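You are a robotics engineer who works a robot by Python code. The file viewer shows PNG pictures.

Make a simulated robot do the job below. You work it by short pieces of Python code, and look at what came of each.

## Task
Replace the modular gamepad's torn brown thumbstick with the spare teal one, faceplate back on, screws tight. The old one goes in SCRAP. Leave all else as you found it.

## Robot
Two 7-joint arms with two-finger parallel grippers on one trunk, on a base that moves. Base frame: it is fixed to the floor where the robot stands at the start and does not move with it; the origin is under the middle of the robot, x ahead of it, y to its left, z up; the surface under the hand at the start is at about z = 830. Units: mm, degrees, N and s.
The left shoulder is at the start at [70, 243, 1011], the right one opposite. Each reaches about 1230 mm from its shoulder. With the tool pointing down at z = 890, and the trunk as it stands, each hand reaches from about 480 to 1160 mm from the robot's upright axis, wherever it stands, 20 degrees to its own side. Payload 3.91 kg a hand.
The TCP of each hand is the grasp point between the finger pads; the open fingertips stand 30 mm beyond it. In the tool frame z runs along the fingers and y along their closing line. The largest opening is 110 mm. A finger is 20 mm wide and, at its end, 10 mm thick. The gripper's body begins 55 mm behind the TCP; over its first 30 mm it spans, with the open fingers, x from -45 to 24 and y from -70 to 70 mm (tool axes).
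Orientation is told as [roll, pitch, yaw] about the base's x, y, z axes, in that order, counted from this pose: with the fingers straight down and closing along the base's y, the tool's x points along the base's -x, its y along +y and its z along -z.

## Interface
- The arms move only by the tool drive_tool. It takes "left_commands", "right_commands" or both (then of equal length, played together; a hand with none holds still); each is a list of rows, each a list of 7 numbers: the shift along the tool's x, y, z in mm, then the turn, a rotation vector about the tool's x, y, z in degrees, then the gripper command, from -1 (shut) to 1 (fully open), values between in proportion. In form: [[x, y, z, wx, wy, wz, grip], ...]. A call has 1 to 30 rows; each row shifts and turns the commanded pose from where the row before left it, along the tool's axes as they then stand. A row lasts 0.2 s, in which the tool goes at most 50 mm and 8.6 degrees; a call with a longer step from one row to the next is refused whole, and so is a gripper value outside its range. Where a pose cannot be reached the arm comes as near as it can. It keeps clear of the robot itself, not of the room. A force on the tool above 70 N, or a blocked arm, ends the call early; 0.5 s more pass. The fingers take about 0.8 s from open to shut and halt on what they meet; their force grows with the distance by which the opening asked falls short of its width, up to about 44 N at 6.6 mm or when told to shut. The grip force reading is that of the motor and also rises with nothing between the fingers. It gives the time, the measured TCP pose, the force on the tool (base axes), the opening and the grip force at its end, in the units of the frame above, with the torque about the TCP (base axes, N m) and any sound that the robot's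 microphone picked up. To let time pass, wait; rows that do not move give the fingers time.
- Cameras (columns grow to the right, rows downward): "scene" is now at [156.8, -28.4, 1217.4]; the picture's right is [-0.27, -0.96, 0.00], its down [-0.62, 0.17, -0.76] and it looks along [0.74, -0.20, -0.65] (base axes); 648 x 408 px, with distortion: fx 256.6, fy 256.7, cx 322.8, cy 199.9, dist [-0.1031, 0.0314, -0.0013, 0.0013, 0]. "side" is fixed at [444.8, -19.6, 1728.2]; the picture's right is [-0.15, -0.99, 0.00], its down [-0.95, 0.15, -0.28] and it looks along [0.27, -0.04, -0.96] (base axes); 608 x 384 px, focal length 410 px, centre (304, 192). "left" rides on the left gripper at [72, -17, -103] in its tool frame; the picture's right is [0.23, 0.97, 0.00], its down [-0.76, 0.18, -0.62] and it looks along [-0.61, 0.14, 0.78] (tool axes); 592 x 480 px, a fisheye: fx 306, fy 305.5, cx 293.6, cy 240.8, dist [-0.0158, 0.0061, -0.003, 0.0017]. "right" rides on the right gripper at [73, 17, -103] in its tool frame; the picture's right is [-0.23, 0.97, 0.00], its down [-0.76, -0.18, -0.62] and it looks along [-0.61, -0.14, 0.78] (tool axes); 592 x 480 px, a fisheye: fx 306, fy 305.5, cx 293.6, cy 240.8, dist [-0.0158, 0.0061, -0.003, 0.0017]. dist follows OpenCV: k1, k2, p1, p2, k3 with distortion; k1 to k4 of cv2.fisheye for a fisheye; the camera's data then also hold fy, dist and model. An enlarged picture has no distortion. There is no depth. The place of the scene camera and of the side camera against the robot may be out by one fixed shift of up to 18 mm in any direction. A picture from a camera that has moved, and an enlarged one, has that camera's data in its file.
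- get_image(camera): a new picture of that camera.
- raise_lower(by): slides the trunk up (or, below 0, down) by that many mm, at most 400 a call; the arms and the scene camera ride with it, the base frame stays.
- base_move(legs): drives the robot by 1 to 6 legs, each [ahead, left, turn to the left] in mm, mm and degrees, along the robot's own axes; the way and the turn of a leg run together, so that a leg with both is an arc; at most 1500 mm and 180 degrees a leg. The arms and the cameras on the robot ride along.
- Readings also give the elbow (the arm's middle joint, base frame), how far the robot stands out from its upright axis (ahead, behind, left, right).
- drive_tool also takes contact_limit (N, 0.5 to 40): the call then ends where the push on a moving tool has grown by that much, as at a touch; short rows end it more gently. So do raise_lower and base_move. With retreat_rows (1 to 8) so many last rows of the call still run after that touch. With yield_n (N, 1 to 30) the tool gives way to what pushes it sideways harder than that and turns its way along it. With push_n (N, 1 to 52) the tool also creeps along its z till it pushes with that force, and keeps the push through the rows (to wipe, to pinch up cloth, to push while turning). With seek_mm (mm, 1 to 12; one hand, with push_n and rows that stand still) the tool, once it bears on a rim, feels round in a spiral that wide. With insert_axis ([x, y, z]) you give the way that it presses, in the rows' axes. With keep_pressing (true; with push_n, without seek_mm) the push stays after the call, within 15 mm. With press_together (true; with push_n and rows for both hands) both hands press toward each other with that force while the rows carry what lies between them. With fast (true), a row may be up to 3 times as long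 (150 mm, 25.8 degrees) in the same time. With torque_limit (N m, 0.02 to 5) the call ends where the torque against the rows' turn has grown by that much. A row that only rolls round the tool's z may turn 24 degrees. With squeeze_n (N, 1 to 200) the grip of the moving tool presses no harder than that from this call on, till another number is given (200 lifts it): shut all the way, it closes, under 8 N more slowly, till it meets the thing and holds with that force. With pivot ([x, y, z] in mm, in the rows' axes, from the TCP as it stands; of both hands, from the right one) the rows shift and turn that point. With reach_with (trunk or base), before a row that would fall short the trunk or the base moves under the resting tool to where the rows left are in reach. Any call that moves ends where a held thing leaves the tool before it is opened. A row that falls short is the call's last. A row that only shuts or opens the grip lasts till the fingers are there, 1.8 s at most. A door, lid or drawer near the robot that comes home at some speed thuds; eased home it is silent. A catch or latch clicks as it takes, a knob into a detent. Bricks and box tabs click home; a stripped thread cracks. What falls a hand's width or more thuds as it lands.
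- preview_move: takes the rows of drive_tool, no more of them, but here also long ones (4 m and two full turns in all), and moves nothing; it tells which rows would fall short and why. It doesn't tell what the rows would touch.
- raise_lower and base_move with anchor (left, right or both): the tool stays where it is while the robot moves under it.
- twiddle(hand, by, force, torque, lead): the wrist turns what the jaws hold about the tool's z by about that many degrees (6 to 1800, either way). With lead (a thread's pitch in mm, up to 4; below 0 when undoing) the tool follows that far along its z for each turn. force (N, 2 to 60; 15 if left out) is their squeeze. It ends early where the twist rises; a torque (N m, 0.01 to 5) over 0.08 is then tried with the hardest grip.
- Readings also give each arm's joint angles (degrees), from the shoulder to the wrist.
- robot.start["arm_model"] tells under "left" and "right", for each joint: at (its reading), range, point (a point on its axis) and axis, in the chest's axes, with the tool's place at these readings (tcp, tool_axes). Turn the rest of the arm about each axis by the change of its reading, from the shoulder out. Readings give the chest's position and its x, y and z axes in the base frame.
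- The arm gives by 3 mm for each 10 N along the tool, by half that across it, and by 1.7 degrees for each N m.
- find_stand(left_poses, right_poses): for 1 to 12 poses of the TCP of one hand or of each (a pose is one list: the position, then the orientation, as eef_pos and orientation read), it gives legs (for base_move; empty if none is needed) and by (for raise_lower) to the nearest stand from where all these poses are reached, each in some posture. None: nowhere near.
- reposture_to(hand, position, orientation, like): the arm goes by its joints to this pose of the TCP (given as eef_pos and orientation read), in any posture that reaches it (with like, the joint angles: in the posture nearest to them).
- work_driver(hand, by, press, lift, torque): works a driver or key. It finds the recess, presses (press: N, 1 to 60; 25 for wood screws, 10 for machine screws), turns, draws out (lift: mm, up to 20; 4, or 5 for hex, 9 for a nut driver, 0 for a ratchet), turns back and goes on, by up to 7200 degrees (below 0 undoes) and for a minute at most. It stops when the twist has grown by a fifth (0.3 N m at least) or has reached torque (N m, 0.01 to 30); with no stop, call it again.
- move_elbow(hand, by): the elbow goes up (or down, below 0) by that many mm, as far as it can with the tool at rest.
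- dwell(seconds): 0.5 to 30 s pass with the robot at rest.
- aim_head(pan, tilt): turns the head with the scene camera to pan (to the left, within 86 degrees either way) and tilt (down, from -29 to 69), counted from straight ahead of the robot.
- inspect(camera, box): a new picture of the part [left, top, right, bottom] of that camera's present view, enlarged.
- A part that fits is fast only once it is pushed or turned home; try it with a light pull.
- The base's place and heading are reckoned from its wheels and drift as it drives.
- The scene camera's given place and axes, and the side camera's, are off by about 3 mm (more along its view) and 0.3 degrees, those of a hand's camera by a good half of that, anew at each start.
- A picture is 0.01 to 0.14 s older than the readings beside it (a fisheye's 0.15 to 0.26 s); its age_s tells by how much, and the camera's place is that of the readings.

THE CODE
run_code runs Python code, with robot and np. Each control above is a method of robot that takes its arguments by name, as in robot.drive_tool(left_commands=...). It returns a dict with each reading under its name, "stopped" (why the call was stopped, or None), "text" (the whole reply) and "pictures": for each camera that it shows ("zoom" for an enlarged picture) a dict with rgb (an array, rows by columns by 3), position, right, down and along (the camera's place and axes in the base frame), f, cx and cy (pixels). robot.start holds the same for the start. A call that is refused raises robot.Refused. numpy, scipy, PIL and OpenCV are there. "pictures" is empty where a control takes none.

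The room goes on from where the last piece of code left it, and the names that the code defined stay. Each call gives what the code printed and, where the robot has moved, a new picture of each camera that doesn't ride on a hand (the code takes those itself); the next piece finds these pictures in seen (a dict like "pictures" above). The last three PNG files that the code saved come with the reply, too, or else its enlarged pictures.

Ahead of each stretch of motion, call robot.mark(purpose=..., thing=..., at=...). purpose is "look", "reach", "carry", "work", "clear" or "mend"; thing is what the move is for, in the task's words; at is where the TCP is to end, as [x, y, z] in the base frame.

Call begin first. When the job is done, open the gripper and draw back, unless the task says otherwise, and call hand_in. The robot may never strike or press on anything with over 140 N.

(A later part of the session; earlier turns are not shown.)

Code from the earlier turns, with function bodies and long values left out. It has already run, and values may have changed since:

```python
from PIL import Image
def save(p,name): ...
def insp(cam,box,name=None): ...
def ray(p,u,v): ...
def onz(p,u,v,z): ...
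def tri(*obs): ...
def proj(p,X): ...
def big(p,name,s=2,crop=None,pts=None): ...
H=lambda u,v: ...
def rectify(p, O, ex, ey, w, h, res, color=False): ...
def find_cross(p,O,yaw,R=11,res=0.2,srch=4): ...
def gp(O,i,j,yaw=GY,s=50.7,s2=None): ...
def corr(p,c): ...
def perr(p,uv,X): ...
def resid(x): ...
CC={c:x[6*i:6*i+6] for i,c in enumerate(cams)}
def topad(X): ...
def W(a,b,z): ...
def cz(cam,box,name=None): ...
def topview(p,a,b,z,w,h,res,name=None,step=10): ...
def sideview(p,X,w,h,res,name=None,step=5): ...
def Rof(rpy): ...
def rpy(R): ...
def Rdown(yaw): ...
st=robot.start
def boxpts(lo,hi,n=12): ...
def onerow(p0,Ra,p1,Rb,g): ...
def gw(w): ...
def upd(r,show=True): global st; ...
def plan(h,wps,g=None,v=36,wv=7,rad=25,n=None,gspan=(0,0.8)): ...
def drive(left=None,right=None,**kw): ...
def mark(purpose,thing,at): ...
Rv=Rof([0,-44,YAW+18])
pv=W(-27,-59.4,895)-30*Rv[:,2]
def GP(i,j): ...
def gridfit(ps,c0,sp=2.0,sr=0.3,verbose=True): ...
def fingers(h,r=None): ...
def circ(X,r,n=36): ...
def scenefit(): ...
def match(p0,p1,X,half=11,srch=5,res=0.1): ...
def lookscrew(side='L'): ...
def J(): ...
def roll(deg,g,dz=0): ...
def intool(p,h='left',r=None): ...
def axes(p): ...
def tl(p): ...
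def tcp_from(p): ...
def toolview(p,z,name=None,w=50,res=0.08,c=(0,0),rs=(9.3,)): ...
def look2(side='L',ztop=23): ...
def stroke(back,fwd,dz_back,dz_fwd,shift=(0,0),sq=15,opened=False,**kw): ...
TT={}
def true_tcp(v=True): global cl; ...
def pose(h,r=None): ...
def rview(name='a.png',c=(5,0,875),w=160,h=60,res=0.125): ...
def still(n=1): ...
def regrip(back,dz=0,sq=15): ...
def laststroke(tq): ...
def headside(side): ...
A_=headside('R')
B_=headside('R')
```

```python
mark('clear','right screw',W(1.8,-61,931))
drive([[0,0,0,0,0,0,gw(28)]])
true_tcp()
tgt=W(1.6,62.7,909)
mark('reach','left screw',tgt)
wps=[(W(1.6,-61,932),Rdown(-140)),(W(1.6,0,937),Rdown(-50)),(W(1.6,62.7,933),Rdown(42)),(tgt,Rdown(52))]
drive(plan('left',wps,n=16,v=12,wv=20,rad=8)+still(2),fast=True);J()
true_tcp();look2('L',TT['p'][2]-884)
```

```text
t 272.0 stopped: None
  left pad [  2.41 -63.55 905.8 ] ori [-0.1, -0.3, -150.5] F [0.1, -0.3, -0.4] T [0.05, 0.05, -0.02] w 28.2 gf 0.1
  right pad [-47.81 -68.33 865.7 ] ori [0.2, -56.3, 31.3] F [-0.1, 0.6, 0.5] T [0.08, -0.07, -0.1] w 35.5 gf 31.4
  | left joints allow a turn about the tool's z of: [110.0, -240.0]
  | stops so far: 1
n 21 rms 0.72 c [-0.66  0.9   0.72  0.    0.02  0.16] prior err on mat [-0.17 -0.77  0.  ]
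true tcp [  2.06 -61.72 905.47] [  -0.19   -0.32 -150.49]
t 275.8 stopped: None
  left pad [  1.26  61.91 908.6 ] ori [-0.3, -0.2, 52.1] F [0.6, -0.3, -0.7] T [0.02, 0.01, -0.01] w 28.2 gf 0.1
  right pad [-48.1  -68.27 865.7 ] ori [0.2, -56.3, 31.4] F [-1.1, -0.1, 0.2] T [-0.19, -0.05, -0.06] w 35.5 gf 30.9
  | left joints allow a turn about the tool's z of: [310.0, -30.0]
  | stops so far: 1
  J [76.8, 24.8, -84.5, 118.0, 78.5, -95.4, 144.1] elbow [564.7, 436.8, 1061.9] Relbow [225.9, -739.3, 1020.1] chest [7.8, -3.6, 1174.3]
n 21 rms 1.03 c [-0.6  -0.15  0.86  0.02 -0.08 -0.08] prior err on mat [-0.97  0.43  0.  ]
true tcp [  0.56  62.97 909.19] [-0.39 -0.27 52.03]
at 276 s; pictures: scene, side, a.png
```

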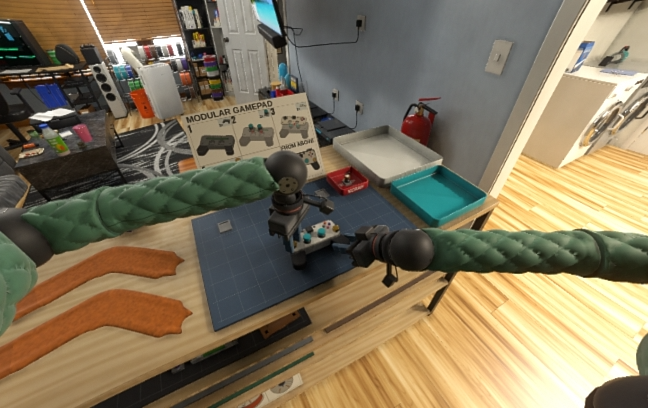

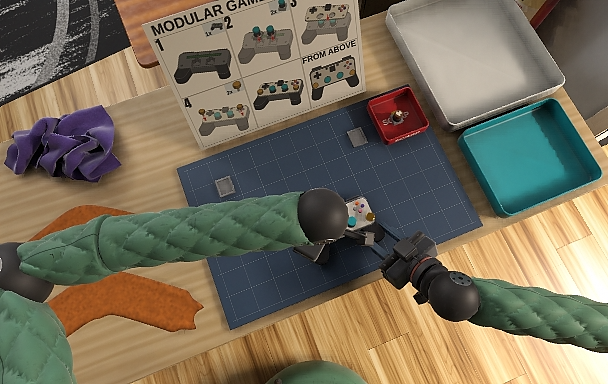

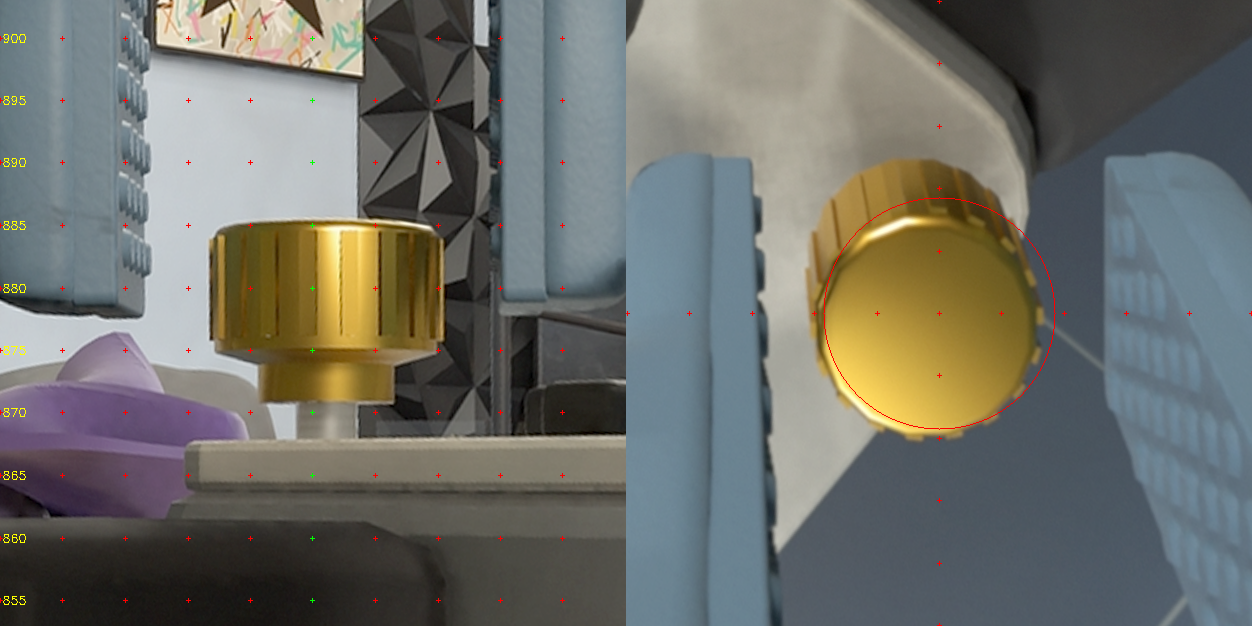

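```python
mark('work','left screw',W(1.7,62.8,904))
r=stroke(0,300,1.5,1.2,shift=(-0.9,-0.85),opened=True,torque_limit=0.15)
for dzb in (-0.3,0.2,0.2):
    if r['stopped'] or r['left_elbow'][2]<1010: break
    r=stroke(-304,304,dzb,0.68,torque_limit=0.15)
look2('L',23)
```

```text
gripped 16.7 [0.0, 3.5, -0.1] 143.9 [562.7, 436.7, 1061.1]
t 280.9 stopped: None
  left pad [  2.65  61.69 905.7 ] ori [-0.1, 0.0, 111.9] F [-1.0, 0.4, 0.8] T [-0.02, -0.02, 0.03] w 16.7 gf 12.5
  right pad [-47.81 -68.33 865.6 ] ori [0.2, -56.3, 31.4] F [0.1, -1.5, 1.9] T [-0.01, -0.05, -0.07] w 35.5 gf 31.6
  | left joints allow a turn about the tool's z of: [10.0, -330.0]
  | stops so far: 1
  J [88.4, 24.7, -97.3, 117.6, 84.5, -83.6, -154.8] elbow [578.1, 433.5, 1157.0] Relbow [224.7, -740.3, 1024.9] chest [9.5, -2.2, 1177.2]
gripped 16.7 [-0.4, -0.6, 0.5] 147.6 [560.5, 436.3, 1059.1]
t 289.9 stopped: None
  left pad [  2.23  62.1  905.5 ] ori [-0.1, 0.1, 111.9] F [1.0, -0.6, -0.9] T [-0.01, -0.04, -0.03] w 16.7 gf 12.2
  right pad [-47.66 -68.16 865.6 ] ori [0.4, -56.3, 31.5] F [1.1, 0.3, 2.5] T [0.03, -0.07, 0.1] w 35.5 gf 31.2
  | left joints allow a turn about the tool's z of: [10.0, -330.0]
  | stops so far: 1
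  J [88.4, 24.8, -97.2, 117.8, 84.5, -83.5, -154.6] elbow [576.4, 436.5, 1157.1] Relbow [226.9, -738.0, 1023.6] chest [10.1, -4.5, 1177.7]
gripped 16.5 [-0.2, -1.0, 1.6] 147.9 [560.8, 437.4, 1064.2]
t 299.2 stopped: None
  left pad [  2.57  62.22 905.7 ] ori [-0.2, -0.2, 112.1] F [0.7, -0.1, 0.0] T [0.01, -0.02, -0.01] w 16.7 gf 13.8
  right pad [-47.43 -67.6  866.8 ] ori [0.5, -56.3, 31.2] F [-0.1, 0.7, 0.0] T [0.08, 0.08, 0.16] w 35.5 gf 31.3
  | left joints allow a turn about the tool's z of: [10.0, -330.0]
  | stops so far: 1
  J [89.0, 24.7, -97.7, 117.7, 84.8, -83.2, -154.5] elbow [578.7, 433.9, 1162.0] Relbow [226.5, -739.1, 1023.1] chest [8.7, -4.2, 1174.8]
gripped 16.8 [-0.3, -1.7, -0.2] 147.8 [562.5, 436.0, 1063.3]
t 308.1 stopped: None
  left pad [  2.09  61.51 905.  ] ori [-0.1, -0.2, 112.0] F [1.1, -1.4, 0.6] T [-0.01, 0.01, -0.02] w 16.8 gf 12.2
  right pad [-47.45 -67.7  866.7 ] ori [0.3, -56.3, 31.5] F [-1.4, 0.9, 1.8] T [0.07, 0.01, 0.13] w 35.5 gf 31.2
  | left joints allow a turn about the tool's z of: [10.0, -330.0]
  | stops so far: 1
  J [88.9, 24.6, -97.7, 117.7, 84.7, -83.3, -154.5] elbow [577.0, 433.2, 1161.4] Relbow [225.9, -738.3, 1022.9] chest [10.2, -4.2, 1176.2]
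at 308 s; pictures: scene, side, a.png
```

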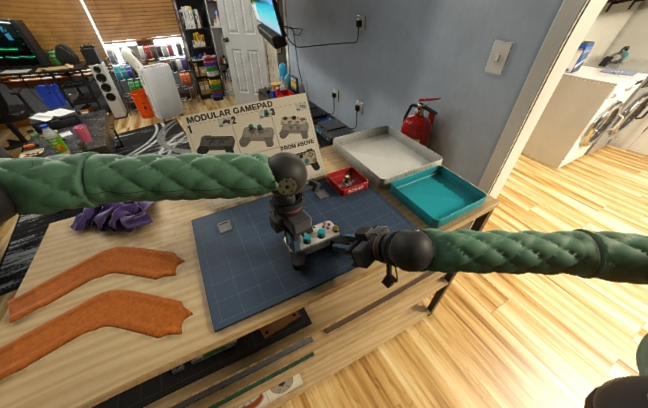

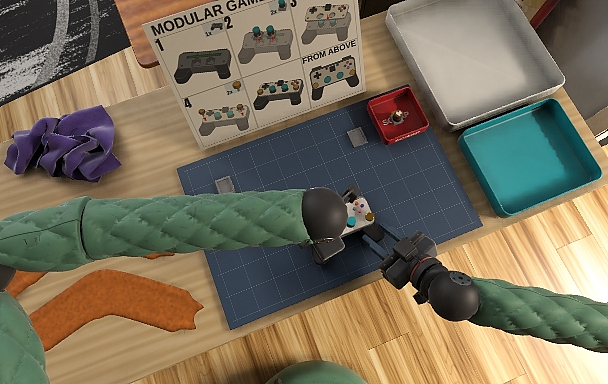

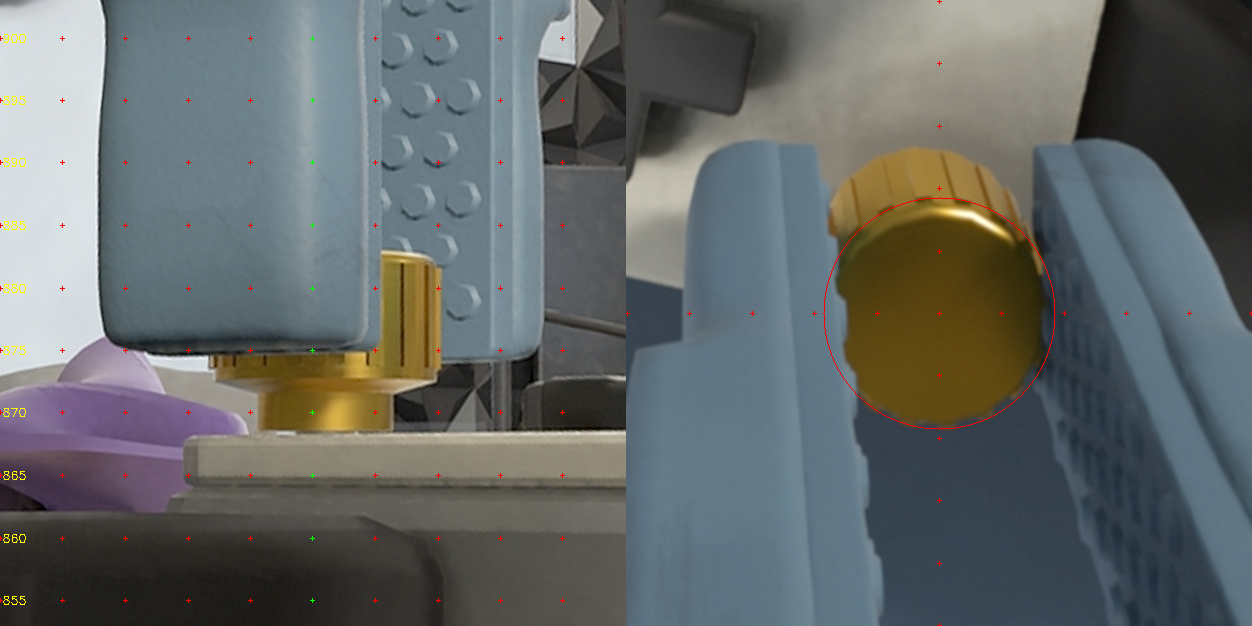

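```python
r=regrip(-304,0.2,sq=35)
if not r['stopped']:
    ang=[8,16]+[22]*7+[20,16,12,8]+[5]*6+[3]*7
    print(sum(ang))
    drive([[0,0,a*0.5/285,0,0,a,-1] for a in ang]+still(1),torque_limit=0.6);J()
A_=toolview(insp('left',[245,135,345,235]),23,w=30,res=0.05);A2=headside('L')
look2('L',23)
```

```text
gripped 16.1 [-0.8, 3.7, 1.4] 147.8 [565.7, 436.3, 1064.1]
285
t 318.6 stopped: None
  left pad [  2.11  61.61 905.2 ] ori [0.0, 0.1, 131.3] F [1.1, 1.6, -0.7] T [0.08, -0.02, 0.14] w 16.1 gf 33.1
  right pad [-49.67 -68.41 867.2 ] ori [0.5, -56.1, 31.2] F [-0.6, -2.0, -1.3] T [0.04, 0.09, -0.04] w 35.5 gf 31.3
  | left joints allow a turn about the tool's z of: [30.0, -310.0]
  | stops so far: 1
  J [88.3, 24.8, -97.0, 117.7, 84.4, -83.7, -135.3] elbow [574.8, 439.6, 1156.5] Relbow [225.6, -736.6, 1022.8] chest [9.6, -4.3, 1175.6]
at 319 s; pictures: scene, side, a.png
```

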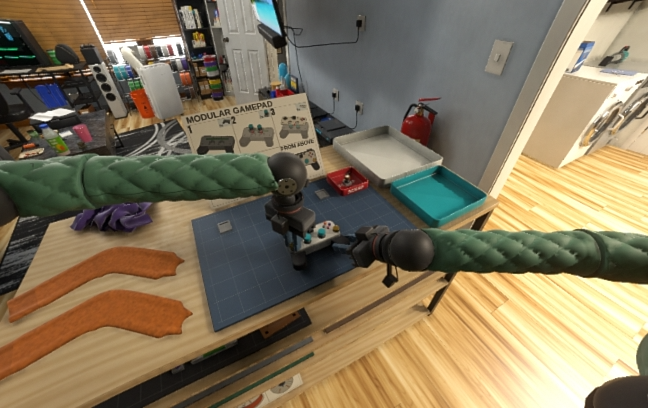

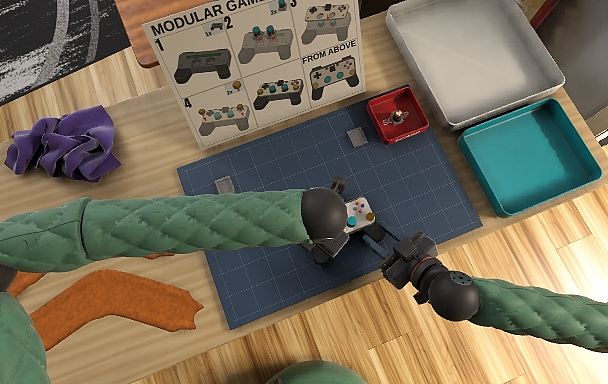

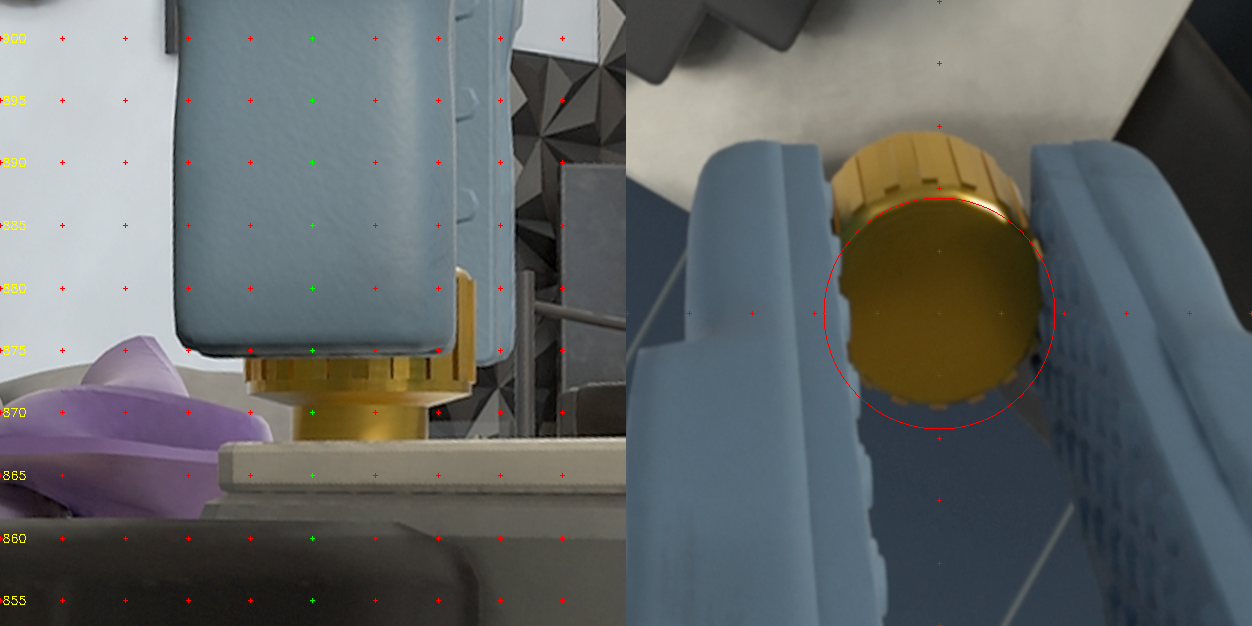

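```python
drive(still(1)+[[0,0,0,0,0,3,-1]]*4+still(2),torque_limit=0.5,squeeze_n=200)
B_=toolview(insp('left',[245,135,345,235]),23,w=30,res=0.05);B2=headside('L')
Image.fromarray(np.vstack([np.hstack([A_,B_]),np.hstack([A2,B2])])).save('b.png')
```

```text
t 320.0 stopped: None
  left pad [  1.96  61.85 905.3 ] ori [-0.4, 0.0, 119.3] F [1.7, -0.7, -1.0] T [-0.04, 0.01, 0.09] w 16.1 gf 33.1
  right pad [-49.7 -68.1 866.9] ori [0.3, -56.3, 31.3] F [-0.7, -0.3, -0.6] T [-0.05, 0.02, -0.06] w 35.5 gf 30.5
  | left joints allow a turn about the tool's z of: [20.0, -330.0]
  | stops so far: 1
at 320 s; pictures: scene, side, b.png
```

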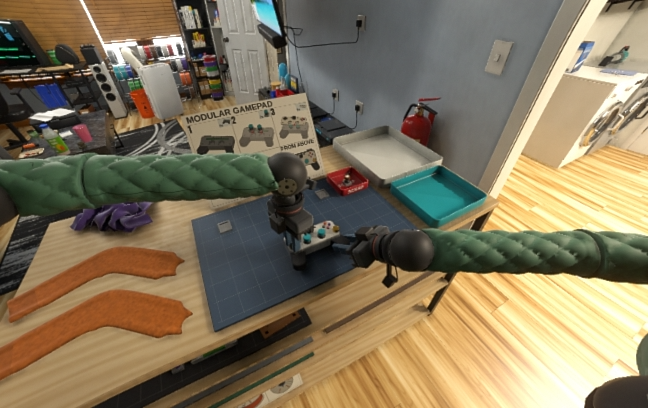

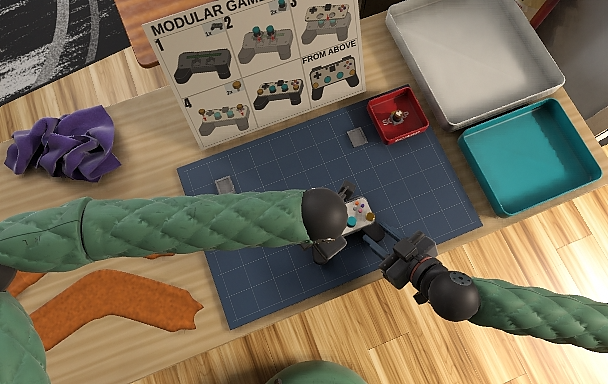

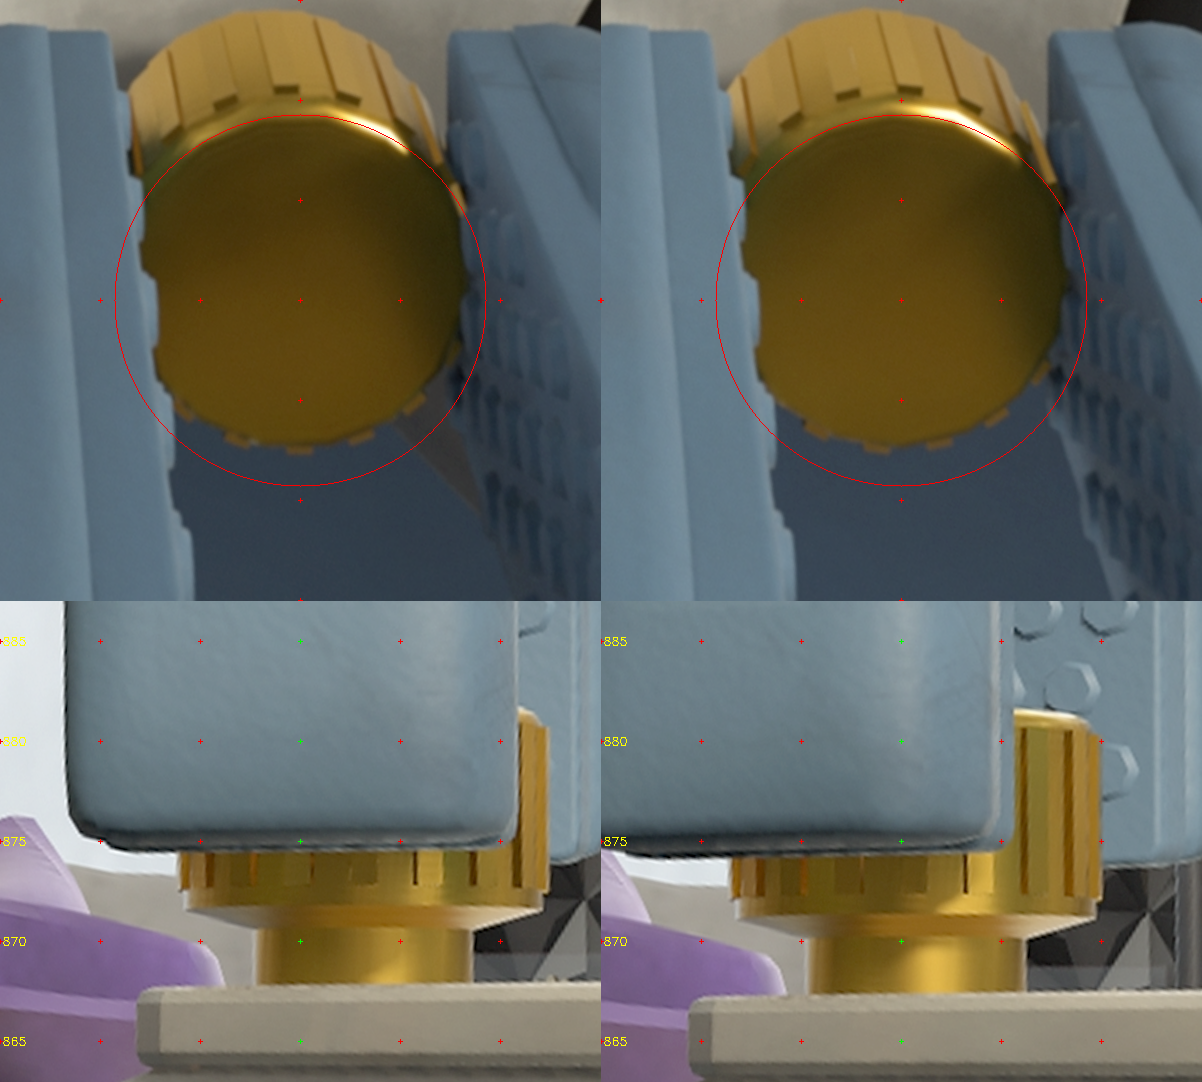

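```python
pl=W(30,190,1040);pr_=W(-50,-190,1010)
mark('clear','gamepad',pl)
drive([[0,0,0,0,0,0,gw(29)]],[[0,0,0,0,0,0,gw(56)]])
p0,Ra=pose('left')
rl=plan('left',[(p0+[0,0,60],Rdown(125)),(pl,Rdown(170))],gw(70),n=12,gspan=(0.4,1))
rr=plan('right',[(pv,Rv),(pr_,Rof([0,-10,20]))],gw(70),n=12,gspan=(0.4,1))
t=robot.preview_move(left_commands=rl,right_commands=rr)['text'];print(t)
if 'every row' in t:
    drive(rl,rr);J()
q=cz('scene',[270,212,360,272]);big(q,'a.png',s=1.7)
q=cz('side',[190,80,450,280]);big(q,'b.png',s=1.8)
n=robot.get_image(camera='side')['pictures']['side']['rgb']
Image.fromarray(np.hstack([robot.start['pictures']['side']['rgb'],n])).save('c.png')
```

```text
t 320.8 stopped: None
  left pad [  2.35  61.76 905.4 ] ori [-0.1, -0.2, 118.7] F [-0.2, -0.1, 0.3] T [0.03, 0.02, 0.0] w 29.6 gf 0.1
  right pad [-48.1  -67.85 867.9 ] ori [0.4, -56.2, 31.2] F [-0.1, 0.5, 0.9] T [0.0, 0.01, 0.01] w 55.9 gf 0.1
  | left joints allow a turn about the tool's z of: [20.0, -330.0]
  | right joints allow a turn about the tool's z of: [340.0, -50.0]
  | stops so far: 1
every row is in reach
t 323.9 stopped: None
  left pad [  28.65  191.27 1039.7 ] ori [0.1, 0.2, 170.3] F [0.3, -0.1, 0.4] T [-0.01, -0.01, -0.01] w 70.1 gf 0.1
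  right pad [ -49.89 -191.81 1009.8 ] ori [-0.1, -10.1, 20.2] F [-0.3, -0.1, 0.0] T [0.01, -0.01, 0.01] w 70.8 gf 0.1
  | left joints allow a turn about the tool's z of: [60.0, -280.0]
  | right joints allow a turn about the tool's z of: [310.0, -30.0]
  | stops so far: 1
  J [97.9, 40.4, -91.3, 125.9, 96.5, -89.3, -104.2] elbow [502.4, 564.4, 1230.8] Relbow [280.4, -738.9, 1115.2] chest [9.7, -2.2, 1173.8]
at 324 s; pictures: scene, side, a.png, b.png, c.png
```

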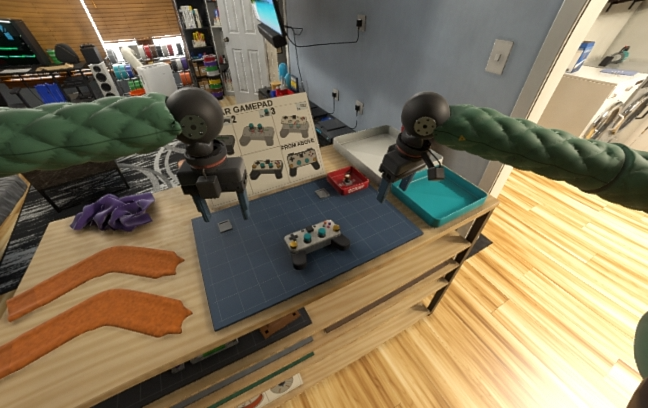

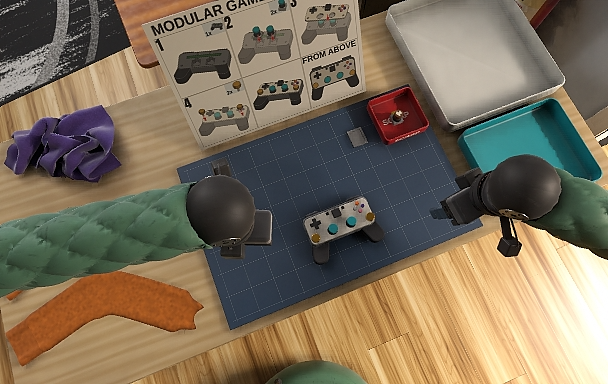

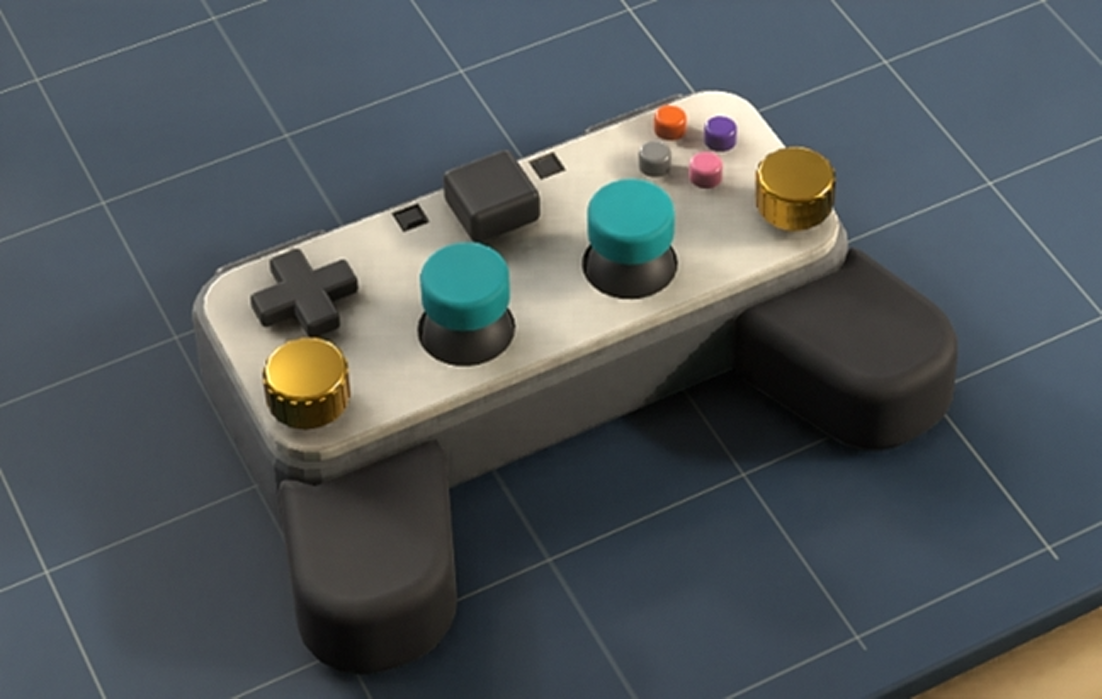

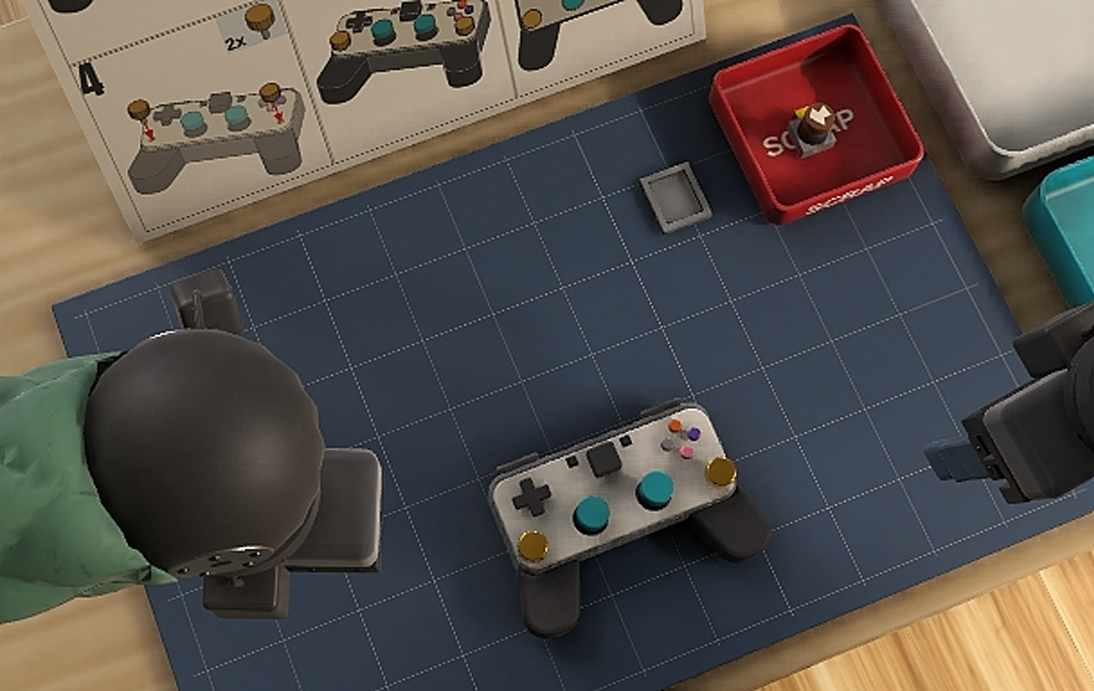

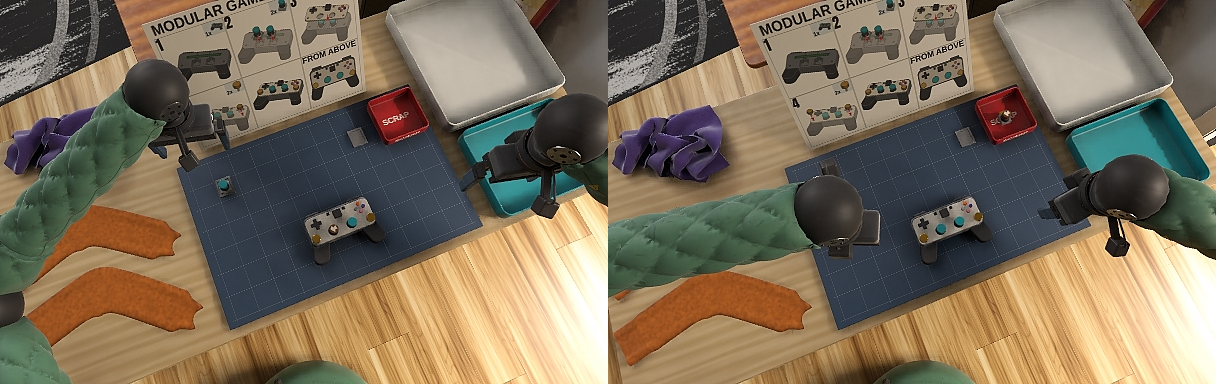

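Request:
hand_in()

```text
Handed in.
```

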